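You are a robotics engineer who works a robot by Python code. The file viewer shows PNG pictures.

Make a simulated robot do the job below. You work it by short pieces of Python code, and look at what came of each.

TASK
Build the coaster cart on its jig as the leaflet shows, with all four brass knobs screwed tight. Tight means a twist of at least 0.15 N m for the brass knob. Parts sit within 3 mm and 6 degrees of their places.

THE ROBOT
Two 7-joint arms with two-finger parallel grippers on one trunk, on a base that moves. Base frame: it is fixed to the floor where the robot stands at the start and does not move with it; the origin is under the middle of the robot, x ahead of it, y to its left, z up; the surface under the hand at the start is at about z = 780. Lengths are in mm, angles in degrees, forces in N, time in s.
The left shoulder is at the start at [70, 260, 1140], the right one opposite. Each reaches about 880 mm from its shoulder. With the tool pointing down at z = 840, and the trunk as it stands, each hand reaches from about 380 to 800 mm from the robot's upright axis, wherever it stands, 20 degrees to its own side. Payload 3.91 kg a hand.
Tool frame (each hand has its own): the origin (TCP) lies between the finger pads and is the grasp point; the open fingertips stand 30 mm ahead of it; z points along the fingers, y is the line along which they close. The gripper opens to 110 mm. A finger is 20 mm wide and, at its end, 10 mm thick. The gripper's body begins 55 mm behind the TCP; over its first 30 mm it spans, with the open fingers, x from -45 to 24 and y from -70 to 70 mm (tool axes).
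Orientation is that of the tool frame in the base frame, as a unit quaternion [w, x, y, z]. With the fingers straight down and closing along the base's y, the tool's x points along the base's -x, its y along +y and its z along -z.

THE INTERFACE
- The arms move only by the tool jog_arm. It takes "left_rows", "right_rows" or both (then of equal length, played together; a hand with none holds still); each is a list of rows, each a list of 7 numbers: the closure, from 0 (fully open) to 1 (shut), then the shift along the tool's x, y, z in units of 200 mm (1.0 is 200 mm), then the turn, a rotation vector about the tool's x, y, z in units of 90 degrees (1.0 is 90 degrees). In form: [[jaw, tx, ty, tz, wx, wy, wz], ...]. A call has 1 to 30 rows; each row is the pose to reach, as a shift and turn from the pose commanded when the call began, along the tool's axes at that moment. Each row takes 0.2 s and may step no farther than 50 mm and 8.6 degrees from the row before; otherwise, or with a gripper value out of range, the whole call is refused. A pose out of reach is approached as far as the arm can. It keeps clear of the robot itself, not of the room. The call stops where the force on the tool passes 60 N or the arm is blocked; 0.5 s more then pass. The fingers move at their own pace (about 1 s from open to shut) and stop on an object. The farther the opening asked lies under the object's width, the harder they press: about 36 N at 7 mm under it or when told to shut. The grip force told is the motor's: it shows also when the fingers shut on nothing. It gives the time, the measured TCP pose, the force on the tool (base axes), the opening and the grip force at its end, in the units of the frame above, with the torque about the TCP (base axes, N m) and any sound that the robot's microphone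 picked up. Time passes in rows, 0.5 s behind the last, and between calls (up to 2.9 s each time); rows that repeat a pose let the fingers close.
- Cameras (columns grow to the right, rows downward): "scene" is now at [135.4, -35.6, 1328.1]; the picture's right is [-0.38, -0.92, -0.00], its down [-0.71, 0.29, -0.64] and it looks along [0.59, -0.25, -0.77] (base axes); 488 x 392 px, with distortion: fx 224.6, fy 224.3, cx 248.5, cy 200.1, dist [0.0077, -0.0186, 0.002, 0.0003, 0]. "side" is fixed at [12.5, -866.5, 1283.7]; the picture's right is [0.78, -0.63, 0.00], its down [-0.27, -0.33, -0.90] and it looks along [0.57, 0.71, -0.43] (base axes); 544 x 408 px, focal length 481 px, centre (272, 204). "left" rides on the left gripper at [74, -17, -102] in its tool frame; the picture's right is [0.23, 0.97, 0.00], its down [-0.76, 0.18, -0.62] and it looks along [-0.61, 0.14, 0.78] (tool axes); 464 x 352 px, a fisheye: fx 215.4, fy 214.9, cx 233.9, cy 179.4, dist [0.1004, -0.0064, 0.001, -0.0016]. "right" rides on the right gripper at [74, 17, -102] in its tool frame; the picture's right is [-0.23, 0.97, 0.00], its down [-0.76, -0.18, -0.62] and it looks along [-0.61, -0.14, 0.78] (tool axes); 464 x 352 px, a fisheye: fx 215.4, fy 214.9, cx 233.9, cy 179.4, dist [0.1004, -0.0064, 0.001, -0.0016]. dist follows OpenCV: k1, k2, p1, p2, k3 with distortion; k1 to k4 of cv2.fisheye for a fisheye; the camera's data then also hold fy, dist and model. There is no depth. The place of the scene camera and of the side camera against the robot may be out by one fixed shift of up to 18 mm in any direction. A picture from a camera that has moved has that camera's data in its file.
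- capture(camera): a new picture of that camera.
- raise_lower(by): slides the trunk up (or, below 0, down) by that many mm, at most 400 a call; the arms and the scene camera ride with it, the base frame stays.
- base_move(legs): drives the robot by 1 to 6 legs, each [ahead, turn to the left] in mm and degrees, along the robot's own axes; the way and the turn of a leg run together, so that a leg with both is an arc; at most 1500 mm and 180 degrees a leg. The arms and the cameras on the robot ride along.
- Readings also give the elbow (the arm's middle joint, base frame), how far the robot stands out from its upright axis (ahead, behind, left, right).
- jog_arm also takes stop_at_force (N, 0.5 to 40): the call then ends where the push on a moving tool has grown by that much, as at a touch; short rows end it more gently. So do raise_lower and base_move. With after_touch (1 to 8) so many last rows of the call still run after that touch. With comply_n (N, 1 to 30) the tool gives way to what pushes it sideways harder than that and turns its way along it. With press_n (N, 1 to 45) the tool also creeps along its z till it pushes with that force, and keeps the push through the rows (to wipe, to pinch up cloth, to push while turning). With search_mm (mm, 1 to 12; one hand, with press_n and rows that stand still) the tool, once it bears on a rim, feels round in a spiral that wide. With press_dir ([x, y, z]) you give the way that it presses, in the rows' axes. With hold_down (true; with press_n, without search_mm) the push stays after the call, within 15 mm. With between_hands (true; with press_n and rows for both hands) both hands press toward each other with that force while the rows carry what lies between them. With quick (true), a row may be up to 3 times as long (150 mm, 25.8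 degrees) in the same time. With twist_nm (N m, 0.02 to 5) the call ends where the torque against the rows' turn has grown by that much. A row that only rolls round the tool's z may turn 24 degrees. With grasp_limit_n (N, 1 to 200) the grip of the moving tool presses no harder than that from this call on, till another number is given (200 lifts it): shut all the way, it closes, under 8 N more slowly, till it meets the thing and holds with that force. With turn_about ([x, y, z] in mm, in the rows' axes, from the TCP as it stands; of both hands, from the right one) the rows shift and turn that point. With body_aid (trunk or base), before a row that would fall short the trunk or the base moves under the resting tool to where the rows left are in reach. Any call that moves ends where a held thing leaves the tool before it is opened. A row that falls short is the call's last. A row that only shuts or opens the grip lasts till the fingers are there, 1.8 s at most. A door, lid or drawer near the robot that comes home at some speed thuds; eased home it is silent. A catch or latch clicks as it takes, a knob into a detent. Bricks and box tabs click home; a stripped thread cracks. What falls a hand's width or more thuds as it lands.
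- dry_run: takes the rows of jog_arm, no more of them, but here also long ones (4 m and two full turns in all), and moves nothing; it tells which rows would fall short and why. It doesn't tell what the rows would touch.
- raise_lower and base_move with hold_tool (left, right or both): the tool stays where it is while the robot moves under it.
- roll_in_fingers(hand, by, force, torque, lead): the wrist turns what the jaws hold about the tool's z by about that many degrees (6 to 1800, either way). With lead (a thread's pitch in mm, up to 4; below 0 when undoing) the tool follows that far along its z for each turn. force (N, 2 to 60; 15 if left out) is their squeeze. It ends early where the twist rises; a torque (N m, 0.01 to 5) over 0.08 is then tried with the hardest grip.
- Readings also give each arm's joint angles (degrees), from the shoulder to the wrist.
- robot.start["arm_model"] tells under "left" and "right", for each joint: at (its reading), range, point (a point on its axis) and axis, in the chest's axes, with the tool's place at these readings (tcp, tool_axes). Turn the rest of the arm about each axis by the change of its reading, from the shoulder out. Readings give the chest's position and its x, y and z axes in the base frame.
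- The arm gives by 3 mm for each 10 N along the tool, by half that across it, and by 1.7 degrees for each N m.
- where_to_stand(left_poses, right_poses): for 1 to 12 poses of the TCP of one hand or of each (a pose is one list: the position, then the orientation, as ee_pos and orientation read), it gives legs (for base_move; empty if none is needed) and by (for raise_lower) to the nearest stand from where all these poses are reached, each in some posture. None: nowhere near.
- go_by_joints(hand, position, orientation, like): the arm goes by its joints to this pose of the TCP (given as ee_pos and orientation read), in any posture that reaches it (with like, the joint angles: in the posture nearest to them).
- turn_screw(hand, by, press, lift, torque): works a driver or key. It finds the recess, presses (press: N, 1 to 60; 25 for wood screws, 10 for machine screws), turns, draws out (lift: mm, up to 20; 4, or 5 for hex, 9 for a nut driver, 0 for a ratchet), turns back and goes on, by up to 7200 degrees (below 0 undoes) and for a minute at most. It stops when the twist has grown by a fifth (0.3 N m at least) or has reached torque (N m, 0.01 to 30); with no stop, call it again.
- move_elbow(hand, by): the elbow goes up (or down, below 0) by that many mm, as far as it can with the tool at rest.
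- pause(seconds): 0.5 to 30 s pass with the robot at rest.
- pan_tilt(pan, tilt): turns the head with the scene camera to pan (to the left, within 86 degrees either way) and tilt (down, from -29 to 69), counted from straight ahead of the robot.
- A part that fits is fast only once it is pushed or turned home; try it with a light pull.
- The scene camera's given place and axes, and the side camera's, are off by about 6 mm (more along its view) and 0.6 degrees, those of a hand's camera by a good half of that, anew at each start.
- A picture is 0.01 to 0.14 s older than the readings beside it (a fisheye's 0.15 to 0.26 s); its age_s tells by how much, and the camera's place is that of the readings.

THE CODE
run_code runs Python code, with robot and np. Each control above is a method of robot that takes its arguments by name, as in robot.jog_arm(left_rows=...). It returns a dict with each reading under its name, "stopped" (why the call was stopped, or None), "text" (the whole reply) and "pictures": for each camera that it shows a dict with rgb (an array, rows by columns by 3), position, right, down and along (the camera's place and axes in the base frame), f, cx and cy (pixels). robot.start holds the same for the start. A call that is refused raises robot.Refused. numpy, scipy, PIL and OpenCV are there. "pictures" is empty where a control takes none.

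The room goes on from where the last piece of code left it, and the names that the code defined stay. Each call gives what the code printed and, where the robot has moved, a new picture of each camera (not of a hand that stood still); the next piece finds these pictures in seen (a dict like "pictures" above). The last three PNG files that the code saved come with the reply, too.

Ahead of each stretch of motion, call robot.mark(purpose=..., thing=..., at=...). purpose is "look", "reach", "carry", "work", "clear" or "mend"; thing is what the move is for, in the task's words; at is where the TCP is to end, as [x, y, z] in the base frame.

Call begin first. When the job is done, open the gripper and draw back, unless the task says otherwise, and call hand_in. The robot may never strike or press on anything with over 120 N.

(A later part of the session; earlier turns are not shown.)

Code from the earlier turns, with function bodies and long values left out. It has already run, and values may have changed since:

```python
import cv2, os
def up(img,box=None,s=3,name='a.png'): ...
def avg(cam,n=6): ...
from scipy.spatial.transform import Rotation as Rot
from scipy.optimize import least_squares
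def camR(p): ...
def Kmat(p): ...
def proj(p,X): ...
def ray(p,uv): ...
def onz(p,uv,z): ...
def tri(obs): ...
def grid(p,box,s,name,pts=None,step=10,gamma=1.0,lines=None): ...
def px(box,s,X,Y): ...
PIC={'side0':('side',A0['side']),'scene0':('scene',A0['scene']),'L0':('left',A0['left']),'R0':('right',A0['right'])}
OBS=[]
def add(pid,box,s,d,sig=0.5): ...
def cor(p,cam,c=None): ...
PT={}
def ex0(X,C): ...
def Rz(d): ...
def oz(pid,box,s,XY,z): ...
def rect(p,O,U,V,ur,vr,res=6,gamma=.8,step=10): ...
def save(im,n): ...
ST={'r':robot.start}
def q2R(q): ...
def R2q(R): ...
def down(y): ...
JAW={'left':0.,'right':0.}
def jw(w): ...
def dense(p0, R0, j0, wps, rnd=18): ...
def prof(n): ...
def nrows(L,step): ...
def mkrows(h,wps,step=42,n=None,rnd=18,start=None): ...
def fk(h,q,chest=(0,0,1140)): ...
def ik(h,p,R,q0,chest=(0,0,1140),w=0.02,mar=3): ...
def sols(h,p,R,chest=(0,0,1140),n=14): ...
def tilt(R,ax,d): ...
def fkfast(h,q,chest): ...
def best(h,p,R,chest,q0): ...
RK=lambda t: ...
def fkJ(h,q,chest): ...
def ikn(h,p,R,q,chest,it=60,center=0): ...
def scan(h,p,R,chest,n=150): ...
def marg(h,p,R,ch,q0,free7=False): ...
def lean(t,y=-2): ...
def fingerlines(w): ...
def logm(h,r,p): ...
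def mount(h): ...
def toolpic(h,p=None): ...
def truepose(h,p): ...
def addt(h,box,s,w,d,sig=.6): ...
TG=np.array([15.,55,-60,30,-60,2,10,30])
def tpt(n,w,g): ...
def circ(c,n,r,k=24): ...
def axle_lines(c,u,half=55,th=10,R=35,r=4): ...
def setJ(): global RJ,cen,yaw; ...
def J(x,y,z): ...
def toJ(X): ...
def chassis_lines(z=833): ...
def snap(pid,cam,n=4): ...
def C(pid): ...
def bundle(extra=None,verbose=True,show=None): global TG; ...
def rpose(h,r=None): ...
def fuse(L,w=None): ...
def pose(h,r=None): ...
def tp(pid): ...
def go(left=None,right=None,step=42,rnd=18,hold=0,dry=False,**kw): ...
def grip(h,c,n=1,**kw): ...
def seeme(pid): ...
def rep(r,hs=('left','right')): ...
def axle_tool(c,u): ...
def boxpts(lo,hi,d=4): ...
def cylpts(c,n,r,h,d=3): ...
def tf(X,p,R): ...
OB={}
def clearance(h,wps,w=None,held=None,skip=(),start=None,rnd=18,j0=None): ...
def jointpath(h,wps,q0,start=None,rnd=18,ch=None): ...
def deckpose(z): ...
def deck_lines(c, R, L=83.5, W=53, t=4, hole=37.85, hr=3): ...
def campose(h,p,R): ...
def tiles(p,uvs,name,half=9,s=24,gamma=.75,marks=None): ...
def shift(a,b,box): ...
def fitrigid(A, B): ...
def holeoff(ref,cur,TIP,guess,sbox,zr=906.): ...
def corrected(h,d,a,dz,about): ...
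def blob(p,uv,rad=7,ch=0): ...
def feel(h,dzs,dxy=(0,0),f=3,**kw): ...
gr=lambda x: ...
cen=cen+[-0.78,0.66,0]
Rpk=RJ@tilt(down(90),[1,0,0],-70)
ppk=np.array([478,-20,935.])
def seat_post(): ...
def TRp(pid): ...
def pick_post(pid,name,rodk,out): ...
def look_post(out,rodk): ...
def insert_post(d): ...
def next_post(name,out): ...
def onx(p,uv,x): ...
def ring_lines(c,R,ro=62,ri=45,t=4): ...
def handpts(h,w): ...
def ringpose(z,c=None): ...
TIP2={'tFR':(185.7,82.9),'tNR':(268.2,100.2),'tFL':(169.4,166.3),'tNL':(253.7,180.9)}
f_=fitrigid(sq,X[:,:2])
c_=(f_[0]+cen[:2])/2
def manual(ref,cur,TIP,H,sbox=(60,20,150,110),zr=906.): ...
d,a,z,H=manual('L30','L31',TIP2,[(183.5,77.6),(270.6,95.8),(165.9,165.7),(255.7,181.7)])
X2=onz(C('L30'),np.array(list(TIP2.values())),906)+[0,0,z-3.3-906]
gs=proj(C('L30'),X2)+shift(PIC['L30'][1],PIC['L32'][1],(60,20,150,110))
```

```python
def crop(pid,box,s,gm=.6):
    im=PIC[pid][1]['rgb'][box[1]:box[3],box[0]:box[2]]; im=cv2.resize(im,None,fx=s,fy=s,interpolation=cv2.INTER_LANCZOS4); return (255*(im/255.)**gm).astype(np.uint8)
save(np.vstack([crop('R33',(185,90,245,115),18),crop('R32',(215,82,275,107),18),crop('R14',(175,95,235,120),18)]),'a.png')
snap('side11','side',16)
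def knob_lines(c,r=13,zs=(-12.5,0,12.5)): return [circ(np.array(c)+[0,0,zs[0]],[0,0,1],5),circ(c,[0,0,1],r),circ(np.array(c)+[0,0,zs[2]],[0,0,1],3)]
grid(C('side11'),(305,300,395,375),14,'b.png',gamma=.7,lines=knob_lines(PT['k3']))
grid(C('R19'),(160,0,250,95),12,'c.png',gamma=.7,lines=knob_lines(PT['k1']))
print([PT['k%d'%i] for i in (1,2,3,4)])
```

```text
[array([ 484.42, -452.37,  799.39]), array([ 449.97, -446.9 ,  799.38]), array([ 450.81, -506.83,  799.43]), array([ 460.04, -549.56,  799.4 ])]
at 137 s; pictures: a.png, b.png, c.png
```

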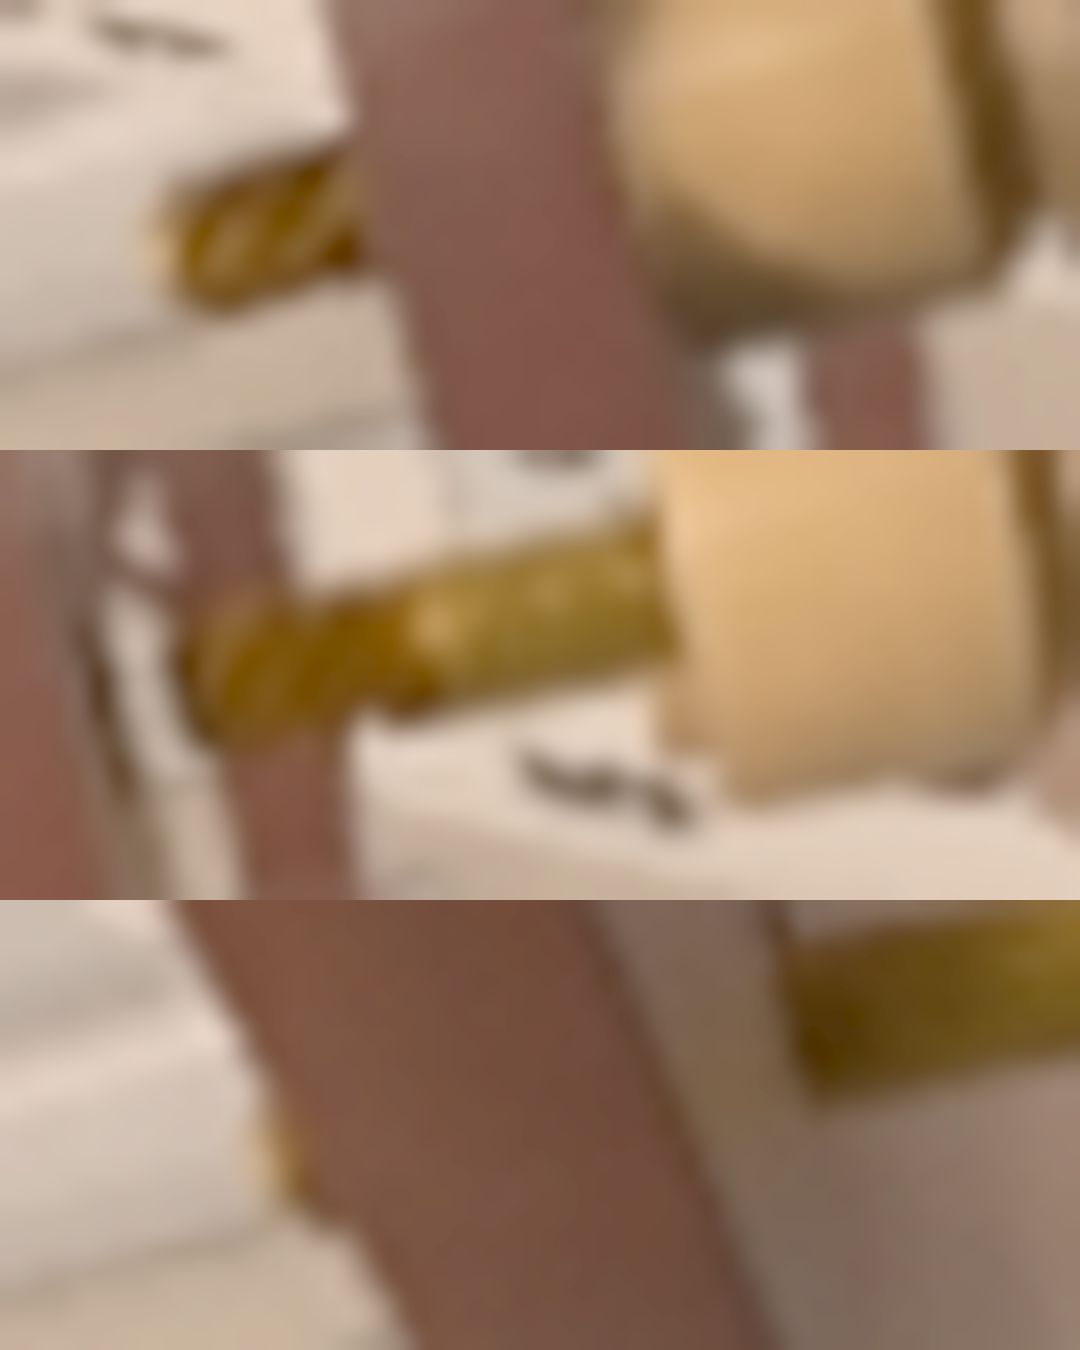

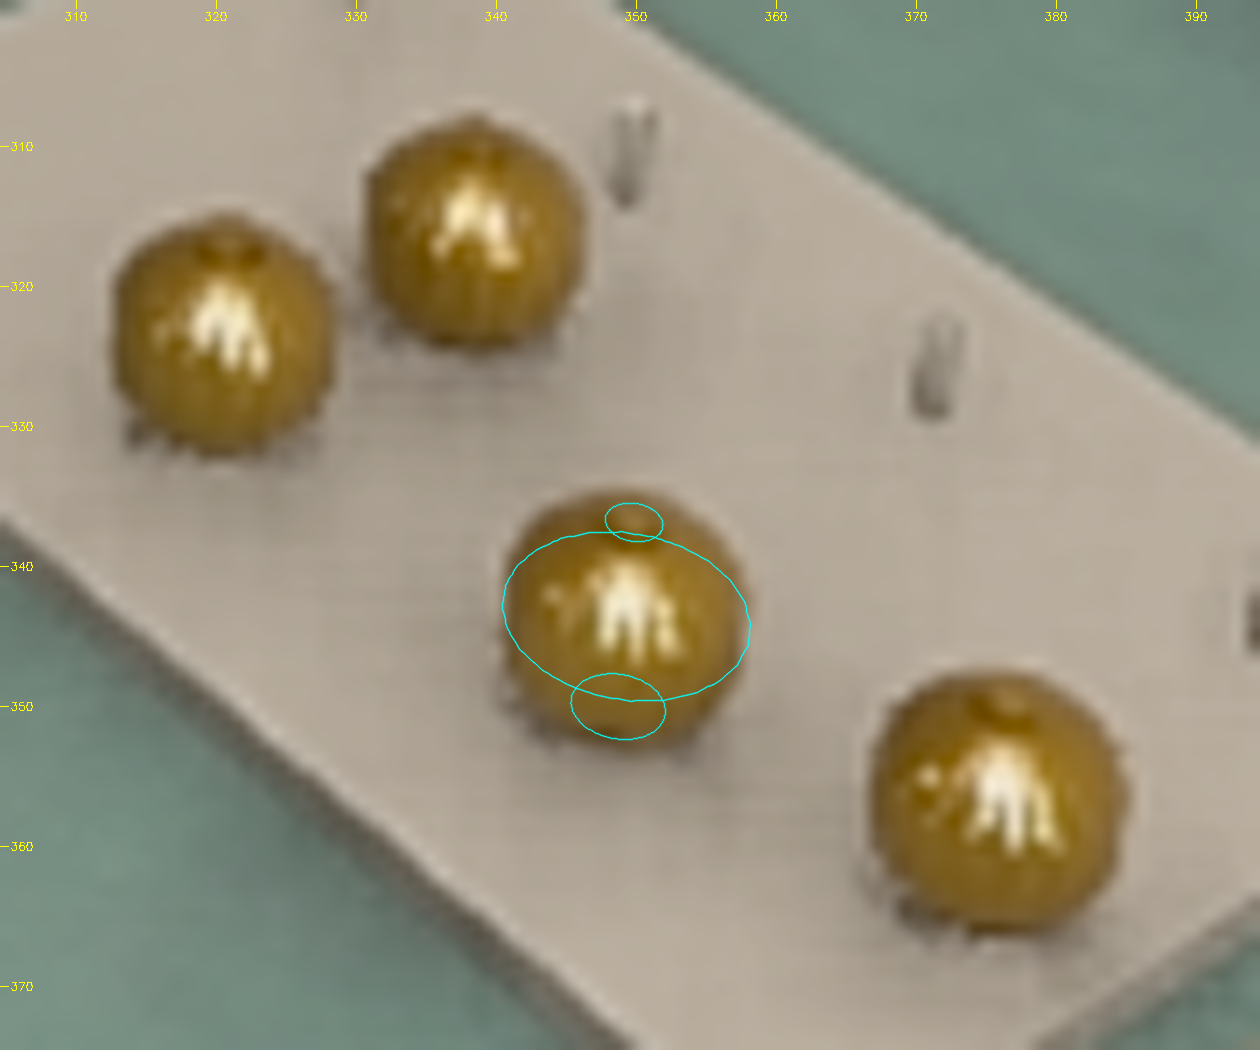

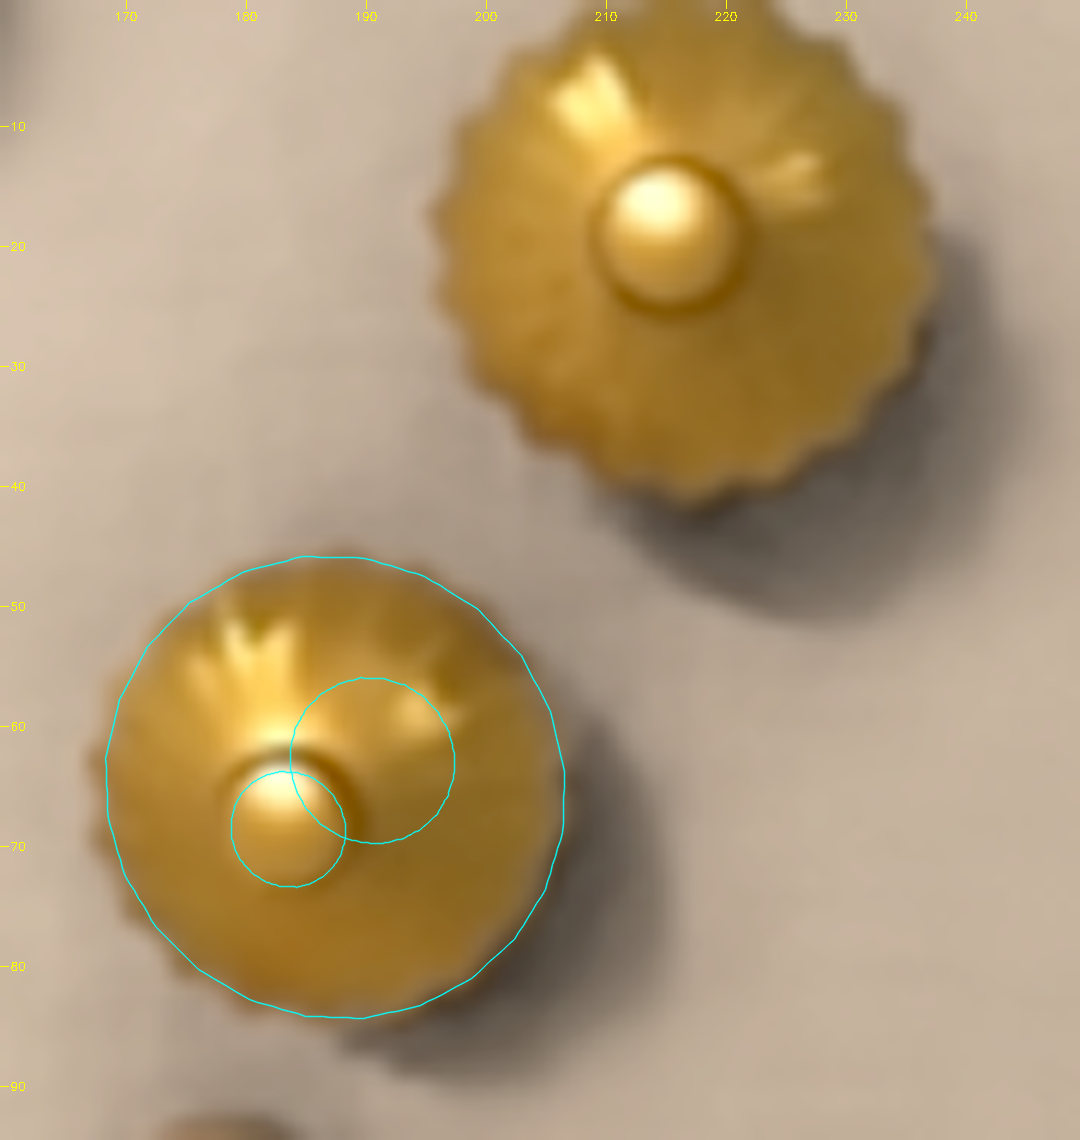

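```python
cen=np.r_[c_,906]; yaw=f_[1]; RJ=Rz(yaw)
ROD={k:J(a*37.85,b*37.85,906) for k,(a,b) in dict(NL=(-1,1),NR=(-1,-1),FL=(1,1),FR=(1,-1)).items()}
OB['ring']=np.concatenate([circ(J(0,0,z_),[0,0,1],r_,150) for z_ in (891.5,898.5) for r_ in (45,53,62)])
Rk=down(176)
p,R=pose('right'); k=PT['k1']
wr=[(p-R[:,2]*48,R),([400,-320,915],R),([455,-410,935],Rot.from_matrix([R,Rk]).mean([.4,.6]).as_matrix()),(k+[0,0,105],Rk,jw(40)),(k+[0,0,62],)]
wl=[([478,-90,985],Rot.from_matrix([pose('left')[1],Rpk]).mean().as_matrix()),(ppk,Rpk)]
clearance('right',wr,rnd=8,j0=jw(24)); clearance('left',wl,rnd=8)
n=max(len(mkrows('right',wr,42,rnd=8)),len(mkrows('left',wl,42,rnd=8)))
txt=robot.dry_run(left_rows=mkrows('left',wl,42,n,8),right_rows=mkrows('right',wr,42,n,8))['text']; print(n,txt)
if 'every row' in txt and n<=27:
    robot.mark(purpose='clear',thing='ring',at=list(p-R[:,2]*48))
    grip('right',jw(24))
    robot.mark(purpose='reach',thing='brass knob',at=list(k+[0,0,21]))
    go(left=wl,right=wr,rnd=8,hold=3)
    snap('R34','right',6); snap('L34','left',8)
    grid(C('R34'),(170,60,310,200),8,'a.png',gamma=.8,lines=knob_lines(PT['k1'],13.4)[1:]+knob_lines(PT['k2'],13.4)[1:])
    grid(C('L34'),(150,0,290,170),6,'b.png',gamma=.8,pts=list(ROD.values()))
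```

```text
{'hand-chassis': (35.1, 0.0), 'hand-rods': (22.7, 0.0), 'hand-wheels': (17.5, 0.1), 'hand-posts': (17.2, 0.0), 'hand-ring': (8.2, 0.01), 'hand-deck': (26.8, 0.0), 'hand-knobs': (20.3, 1.0)}
{'hand-rods': (42.0, 0.03)}
22 every row is in reach
t 137.2 stopped: None
right [ 415.1 -213.6  895. ] x [0.448, -0.894, 0.001] z [0.894, 0.448, 0.001] F [0.3, 0.0, -0.2] T [0.01, 0.03, -0.02] w 23.4 g 0.0 q [26.3, 49.2, -106.2, 114.7, 69.7, -4.0, -59.2]
  > right joints allow a turn about the tool's z of: [230.0, -110.0]
t 142.3 stopped: None
left [478.5 -19.8 934.7] x [-0.01, -0.342, 0.94] z [-0.03, -0.939, -0.342] F [0.2, -0.3, 1.0] T [-0.02, 0.01, -0.02] w 110.1 g 0.1 q [70.8, 28.8, -110.3, 97.0, -0.6, 15.2, -118.5]
right [ 484.5 -451.1  860.2] x [0.997, -0.078, 0.002] z [0.002, 0.002, -1.0] F [0.4, -0.2, -0.2] T [0.02, -0.02, 0.01] w 39.6 g 0.1 q [76.4, 56.9, -98.7, 90.3, -69.7, -7.4, -53.0]
  > left joints allow a turn about the tool's z of: [70.0, -320.0]
  > right joints allow a turn about the tool's z of: [230.0, -120.0]
at 142 s; pictures: scene, right, left, side, a.png, b.png
```

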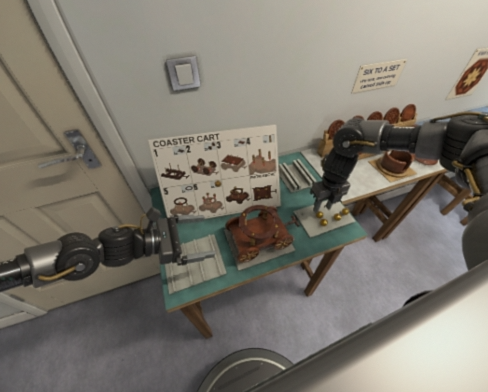

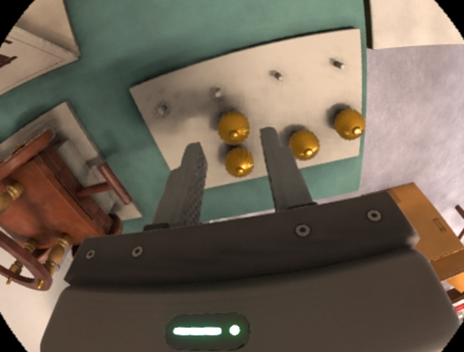

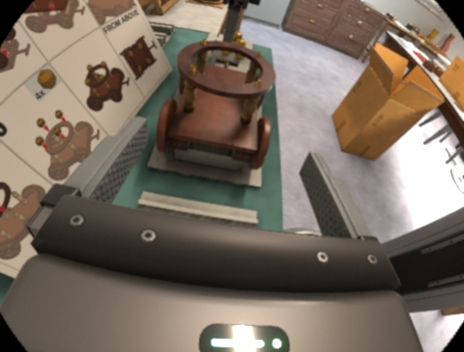

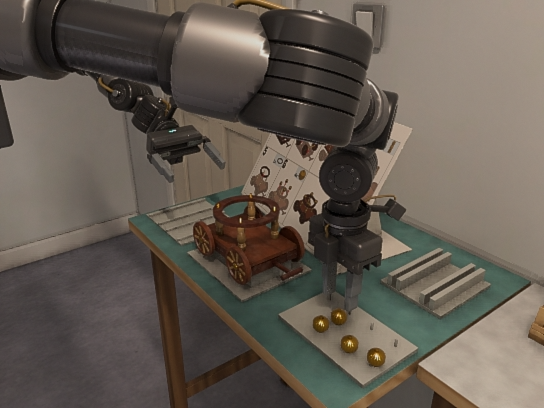

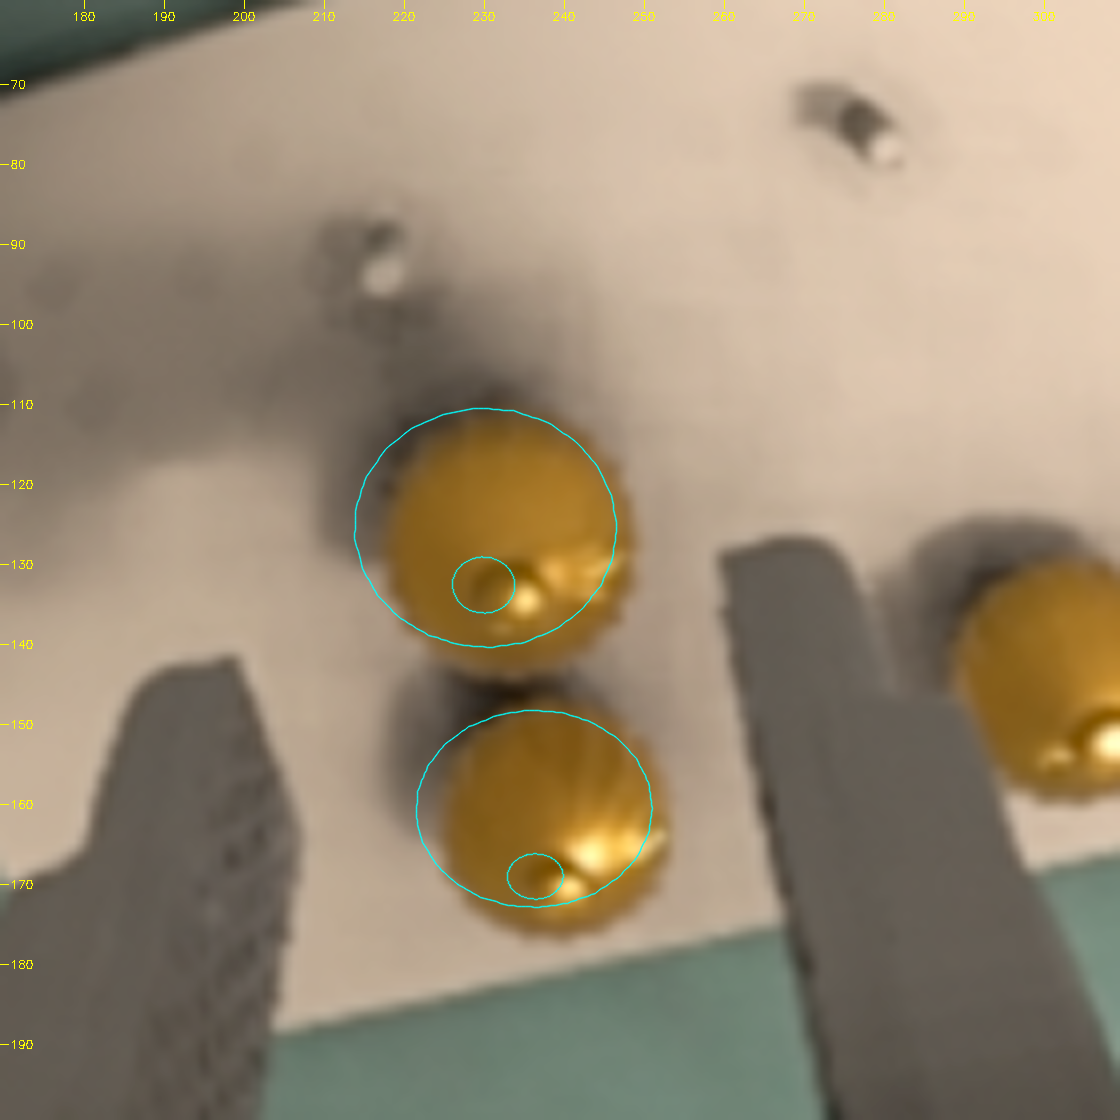

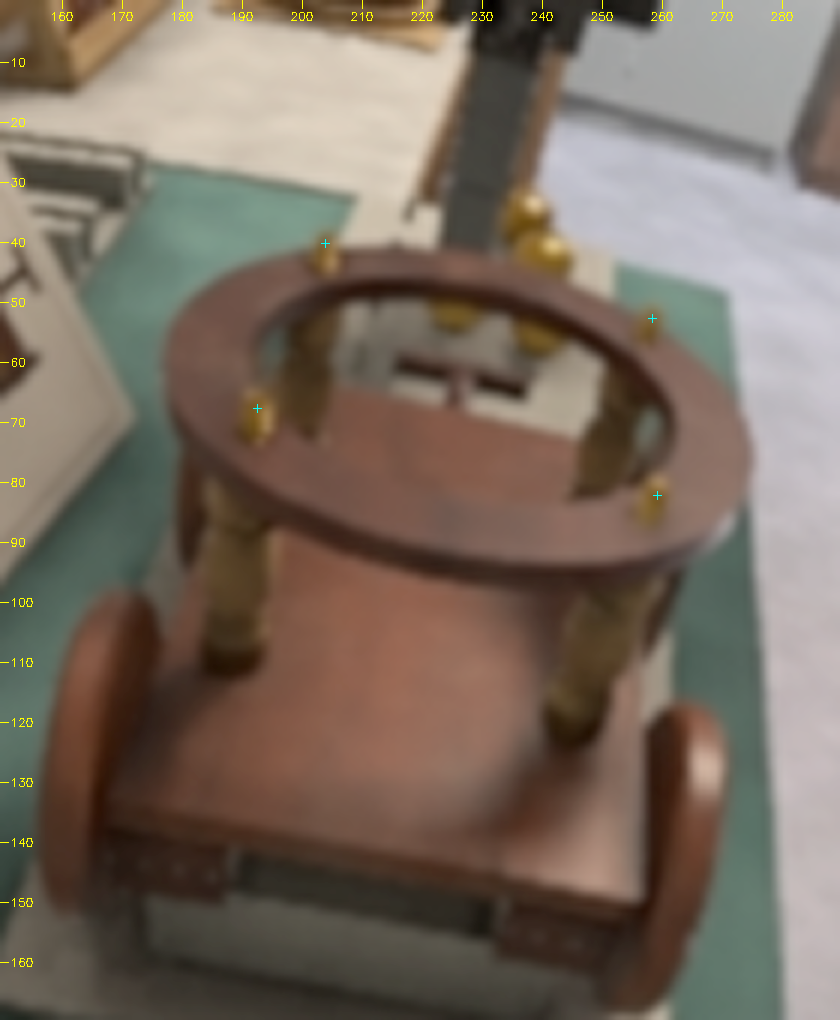

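```python
def knob_fit(p,uv,r0):
    # circle fit on the brass/background edge (blue-to-red ratio)
    im=p['rgb'].astype(float); f=(im[...,2]+4)/(im[...,0]+4); f=f.astype(np.float32); c=np.array(uv,float)
    for it in range(4):
        E=[]
        for th in np.linspace(0,2*np.pi,72,endpoint=False):
            rs=np.arange(r0-5,r0+5,.1); x=(c[0]+rs*np.cos(th)).astype(np.float32); y=(c[1]+rs*np.sin(th)).astype(np.float32)
            v=cv2.remap(f,x[None],y[None],cv2.INTER_LINEAR)[0]; a,b=v[:12].mean(),v[-12:].mean()
            if b-a>.2:
                i=np.argmax(v>(a+b)/2); E.append((x[i],y[i]))
        E=np.array(E); s=least_squares(lambda q:np.hypot(*(E-q[:2]).T)-q[2],[*c,r0],loss='soft_l1',f_scale=.4); c=s.x[:2]; r0=s.x[2]
    return c,r0,len(E)
for pid,L_ in (('R34',dict(k1=((233.5,127.5),16),k2=((239,161.5),15),k3=((304.5,144.5),15),k4=((349.5,123.5),15))),('R22',dict(k1=((247,86),15),k2=((273.5,53.5),16),k3=((204.5,20),17))),('R19',dict(k1=((187,65),20)))):
    for k_,(uv,r0) in L_.items():
        c,r_,n=knob_fit(PIC[pid][1],uv,r0); print(pid,k_,c,r_,n)
        if pid!='R19': OBS.append((pid,k_,tuple(c),.4))
b=blob(PIC['R22'][1],(233.3,135.2),rad=6); OBS.append(('R22','p2',tuple(b[0]),.4))
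OBS.append(('R34','mFL',(129,87),.8)); OBS.append(('R34','mFR',(360,29),.8))
bundle(ex0,show=['k1','k2','k3','k4','p1','mNL','mFL'])
T=TRp('R34'); h=pose('right')[0][2]-PT['k1'][2]; print(h,tp('R34')[0],pose('right')[0],onz(T,[o[2] for o in OBS if o[0]=='R34' and o[1]=='k1'][0],h))
grid(TRp('R34'),(170,100,300,230),8,'a.png',gamma=.8,lines=[[np.array(q)+[0,np.sign(q[1])*TG[5],0] for q in l] for l in fingerlines(39.6)])
```

```text
R34 k1 [233.22 127.3 ] 15.926073449420336 69
R34 k2 [238.97 162.17] 14.37330215919898 72
R34 k3 [303.72 144.48] 14.939572525633846 69
R34 k4 [349.23 123.61] 15.436140680409965 71
R22 k1 [246.69  85.64] 14.902749893020632 72
R22 k2 [273.01  52.92] 15.759700607292379 72
R22 k3 [204.38  19.15] 16.588113856808068 63
R19 k1 [187.04  65.34] 19.223094163317278 72
rms 0.4342248489298278
[('L0', 'h1', [1.3, -0.1]), ('L0', 'h2', [1.3, -0.3]), ('left', 'F-', [1.0, 0.6]), ('left', 'G+', [-0.9, -0.6]), ('left', 'G+', [-0.2, 1.4]), ('right', 'G+', [0.3, -1.1])]
{'side': array([ 0.22, -8.21, -2.16, -0.15,  0.26,  0.2 ]), 'scene': array([ -7.14,   0.04, -10.09,   0.04,  -0.01,   0.14]), 'left': array([ 3.26, -0.85,  5.06, -0.3 ,  0.27,  0.21]), 'right': array([1.4 , 0.96, 2.26, 0.3 , 0.06, 0.09])} [ 23.31  46.52 -64.84  25.53 -64.84   1.42   9.48  29.97]
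{'R7': [0.19, -0.09, 0.11, -0.0, 0.01, -0.01], 'R18': [-0.99, -0.86, -0.5, 0.07, -0.02, -0.05], 'R19': [-1.73, 1.88, -1.17, -0.02, -0.06, -0.03], 'R34': [-1.26, -0.29, 0.26, 0.01, -0.05, -0.01], 'R22': [0.04, -0.61, -0.14, 0.03, 0.0, -0.01]}
p1 [ 516.2 -402.1  837.7] 7
k1 [ 484.  -453.   799.9] 6
k2 [ 449.6 -447.4  799.9] 7
k3 [ 450.7 -507.2  799.9] 6
k4 [ 460.1 -549.9  799.8] 4
mNL [ 422.3 -375.4  787.3] 5
mFL [ 542.2 -380.3  786.4] 3
61.04777625482245 [ 483.16 -452.43  861.49] [ 484.45 -451.86  860.91] [[ 0.92  0.8  61.05]]
at 142 s; pictures: a.png
```

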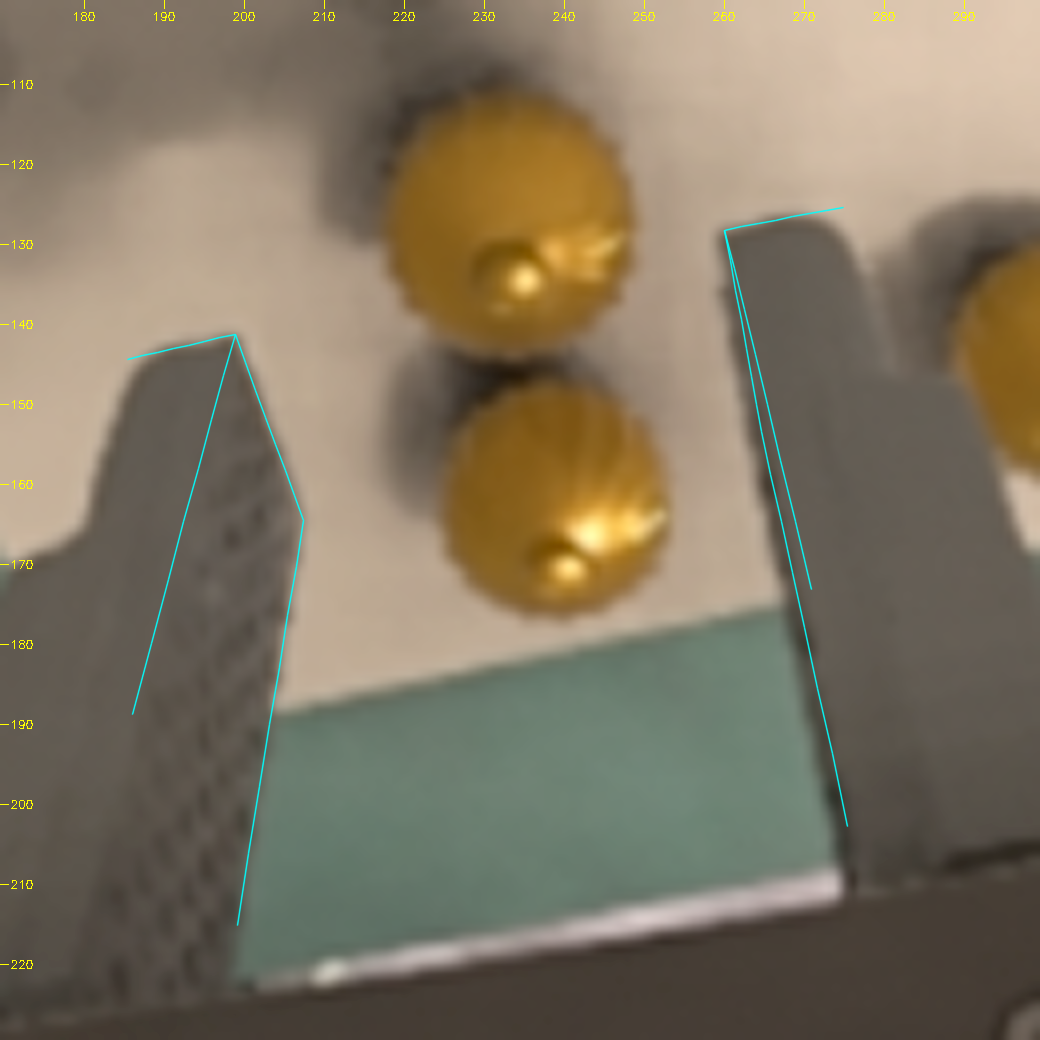

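```python
KZ=799.9
def knob_in_tool(pid,h):
    T=TRp(pid); uv=proj(T,[0,0,h])[0]; dist=np.linalg.norm(T['position']-[0,0,h]); c,r_,n=knob_fit(PIC[pid][1],uv,215*13.4/dist)
    X=onz(T,c,h)[0]; print('knob px',c,round(r_,2),n,'tool',X); return X
seeme('R34'); p,R=pose('right')
g=p+R@[0.92,0.8,p[2]-KZ-21]
robot.mark(purpose='reach',thing='brass knob',at=list(g))
go(right=[(g,Rk,jw(38))],step=18,hold=3)
snap('R35','right',6); seeme('R35'); X=knob_in_tool('R35',pose('right')[0][2]-KZ)
grid(TRp('R35'),(170,100,300,230),8,'a.png',gamma=.8,lines=[circ([0,0,21],[0,0,1],13.4),circ([0,0,21-11.5],[0,0,1],3.5)])
```

```text
t 143.8 stopped: None
right [ 485.  -451.4  819.4] x [0.998, -0.066, -0.0] z [0.0, 0.002, -1.0] F [0.6, 0.3, 0.1] T [0.01, -0.04, 0.02] w 38.4 g 0.0 q [71.8, 54.7, -99.6, 85.3, -64.6, -8.2, -56.6]
  > right joints allow a turn about the tool's z of: [230.0, -120.0]
knob px [233.07 153.48] 20.27 64 tool [ 0.34  0.65 20.74]
at 144 s; pictures: scene, right, side, a.png
```

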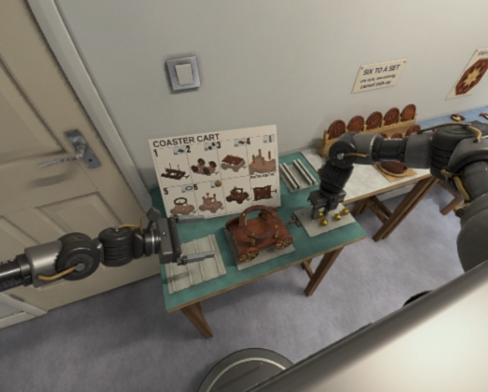

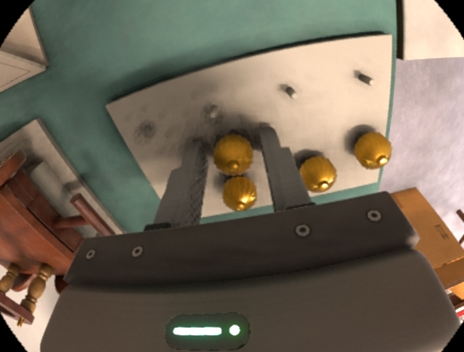

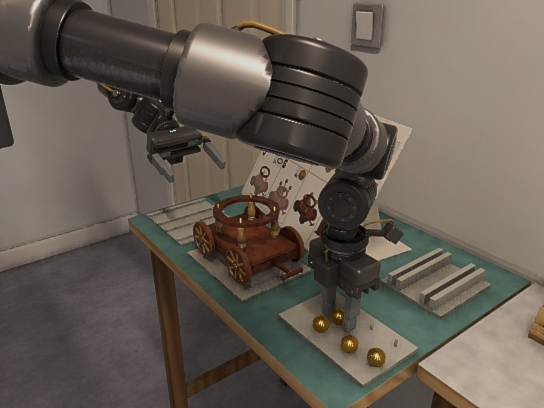

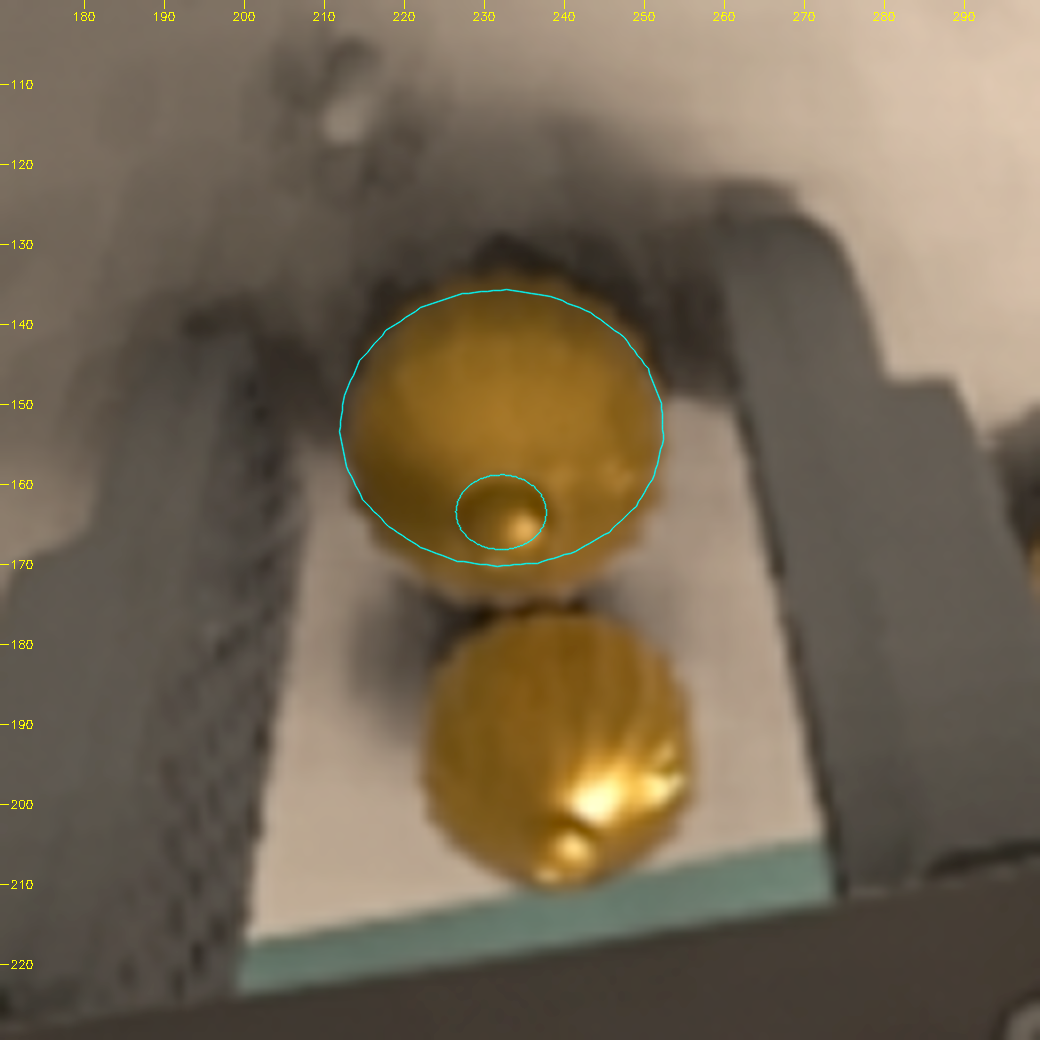

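```python
def carry_knob(rodk,out):
    r=grip('right',1.0); assert 22<r['right_gripper_width']<30
    p,R=pose('right'); rod=ROD[rodk]; hov=np.r_[rod[:2],963.]
    robot.mark(purpose='carry',thing='brass knob',at=[float(rod[0]),float(rod[1]),938.])
    mid=p+(hov-p)*.5; mid[2]=975
    wr=[(p+[0,0,100],),(mid,Rk),(hov+[0,-8,10] if rodk[1]=='L' else hov,)]+([(hov,)] if rodk[1]=='L' else [])
    clearance('right',wr,26,cylpts([0,0,21],[0,0,1],13.4,25),skip=('knobs',))
    go(right=wr,hold=3)
    look_knob(rodk,out)
def look_knob(rodk,out):
    snap('R'+out,'right',8); snap('L'+out,'left',8); snap('side'+out,'side',6); seeme('R'+out); T=TRp('R'+out); h=pose('right')[0][2]-906
    X=knob_in_tool('R'+out,21); print('rod depth',h,'px',proj(T,[0,0,h]))
    grid(T,(205,110,260,180),14,'a.png',gamma=.7,step=5,lines=[circ([0,0,21],[0,0,1],13.4),circ([0,0,h],[0,0,1],2),circ([0,0,h+7.5],[0,0,1],3)])
    u_,v_=proj(C('L'+out),ROD[rodk])[0].astype(int)
    grid(C('L'+out),(u_-30,max(0,v_-50),u_+30,v_+20),14,'b.png',gamma=.7,step=5,lines=[[ROD[rodk]-[0,0,20],ROD[rodk]+[0,0,60]]])
carry_knob('FR','36')
```

```text
t 144.6 stopped: None
right [ 485.2 -451.6  819.1] x [0.998, -0.066, -0.0] z [0.0, 0.002, -1.0] F [-0.1, -1.1, 0.5] T [0.01, 0.04, 0.02] w 23.9 g 35.8 q [71.8, 54.7, -99.6, 85.2, -64.6, -8.2, -56.6]
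  > right joints allow a turn about the tool's z of: [230.0, -120.0]
{'hand-table': (10.6, 0.0), 'held-table': (7.2, 0.0), 'hand-ring': (34.5, 1.0), 'hand-rods': (29.2, 0.98), 'held-ring': (31.0, 1.0), 'held-rods': (24.5, 1.0), 'held-posts': (38.0, 1.0), 'hand-posts': (41.9, 1.0)}
t 147.5 stopped: None
right [ 521.8 -245.7  962.4] x [0.998, -0.07, 0.0] z [-0.0, -0.002, -1.0] F [0.6, 1.0, -0.8] T [-0.01, 0.02, -0.01] w 23.9 g 35.8 q [99.2, 31.5, -113.8, 101.7, -69.9, 3.9, -16.8]
  > right joints allow a turn about the tool's z of: [190.0, -160.0]
knob px [231.8  155.59] 19.43 52 tool [-1.28 -0.54 21.  ]
rod depth 55.985870277800245 px [[232.36 131.  ]]
at 148 s; pictures: scene, right, side, a.png, b.png
```

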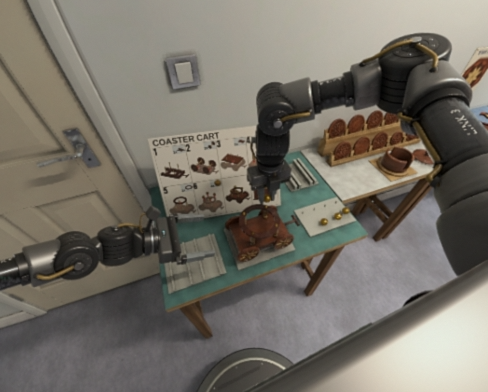

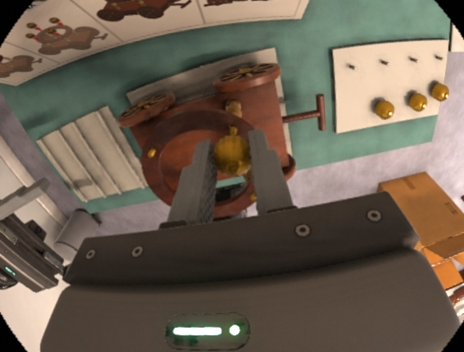

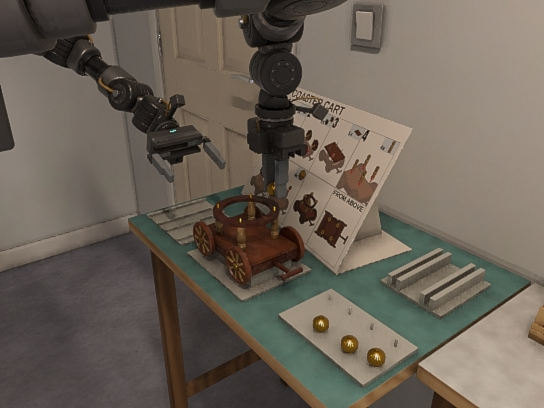

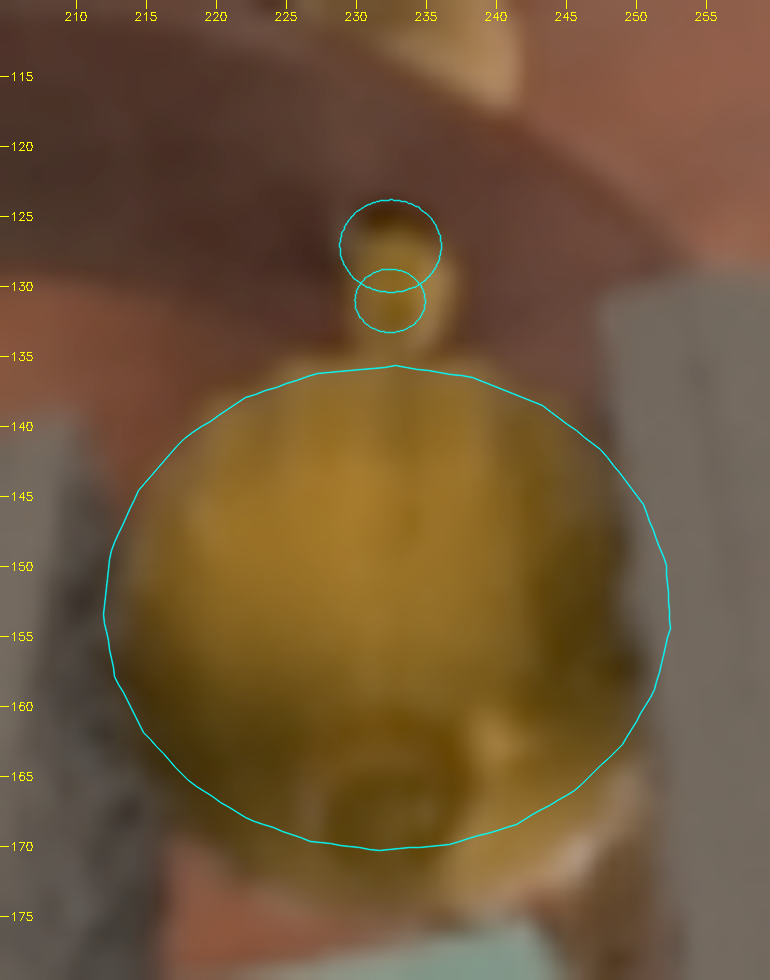

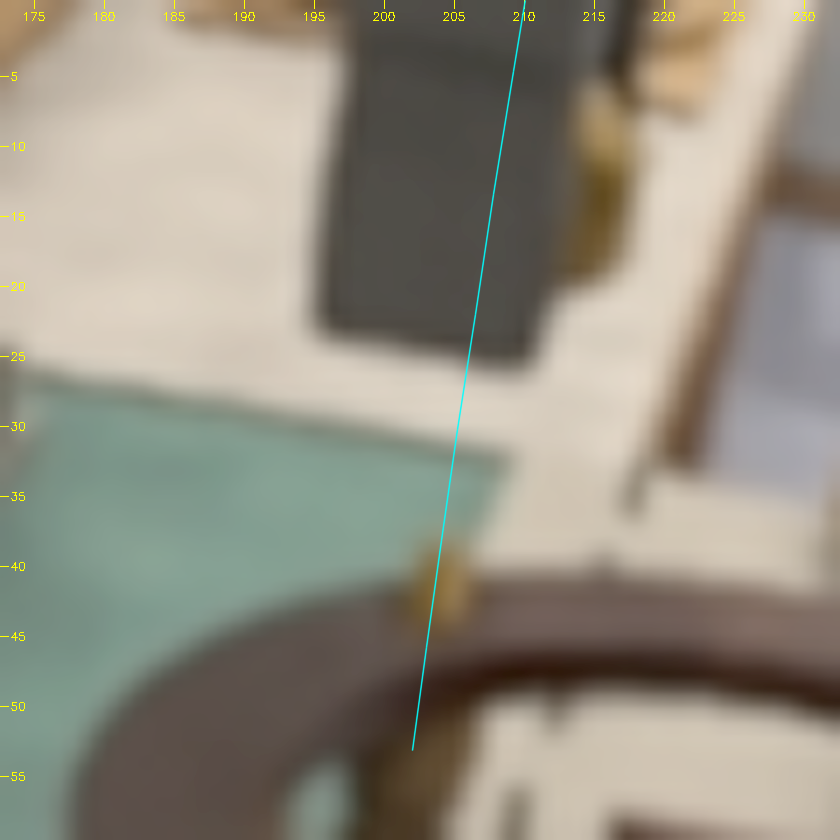

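```python
print(pose('right')); print(ROD); print(JAW)
```

```text
(array([ 519.86, -246.41,  961.99]), array([[ 1.  , -0.07, -0.  ],
       [-0.07, -1.  , -0.  ],
       [-0.  ,  0.  , -1.  ]]))
{'NL': array([ 446.51, -167.9 ,  906.  ]), 'NR': array([ 444.5 , -243.57,  906.  ]), 'FL': array([ 522.18, -169.91,  906.  ]), 'FR': array([ 520.17, -245.58,  906.  ])}
{'left': 0.0, 'right': 1.0}
at 148 s; pictures: none, as the robot has not moved
```

```python
print(rpose('right')); print(ST['r']['text'])
look_knob('FR','37')
from PIL import Image
Image.fromarray(np.hstack([PIC['R37'][1]['rgb'].astype(np.uint8),PIC['L37'][1]['rgb'].astype(np.uint8)])).resize((1856,704),Image.LANCZOS).save('c.png')
```

```text
(array([ 521.8, -245.7,  962.4]), array([[ 1.  , -0.07, -0.  ],
       [-0.07, -1.  , -0.  ],
       [ 0.  ,  0.  , -1.  ]]))
clock: 147.5
left_ee_pos: [478.6, -19.7, 934.7]
left_orientation: [-0.412, -0.571, 0.588, -0.399]
left_ft_force: [-0.4, 0.2, -0.3]
left_mean force: [0.25, 0.0, -0.06]
left_wrist_torque: [0.01, -0.04, 0.02]
left_gripper_width: 110.1
left_grasp_force: 0.0
left_joint angles: [71.4, 29.0, -110.3, 97.5, -0.7, 15.0, -118.0]
left_elbow: [394.2, 421.0, 1145.4]
right_ee_pos: [521.8, -245.7, 962.4]
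right_orientation: [0.001, 0.999, -0.035, 0.0]
right_ft_force: [0.6, 1.0, -0.8]
right_mean force: [0.42, -0.12, -0.18]
right_wrist_torque: [-0.01, 0.02, -0.01]
right_gripper_width: 23.9
right_grasp_force: 35.8
right_joint angles: [99.2, 31.5, -113.8, 101.7, -69.9, 3.9, -16.8]
right_elbow: [402.2, -434.1, 1306.5]
right joints allow a turn about the tool's z of: [190.0, -160.0]
trunk travel left (down, up): [-780.0, 160.0]
robot x, y, heading: [1.6, 2.0, 0.1]
stands out: [621.0, 284.0, 494.0, 510.0]
chest position: [-0.9, 0.3, 1266.1]
chest axes: [[1.0, 0.0, -0.0002], [0.0, 1.0, 0.0], [0.0002, 0.0, 1.0]]
head pan, tilt: [-22.5, 50.1]
knob px [231.78 155.49] 19.42 52 tool [-1.25 -0.5  21.  ]
rod depth 55.690812362966994 px [[232.3  131.11]]
at 148 s; pictures: a.png, b.png, c.png
```

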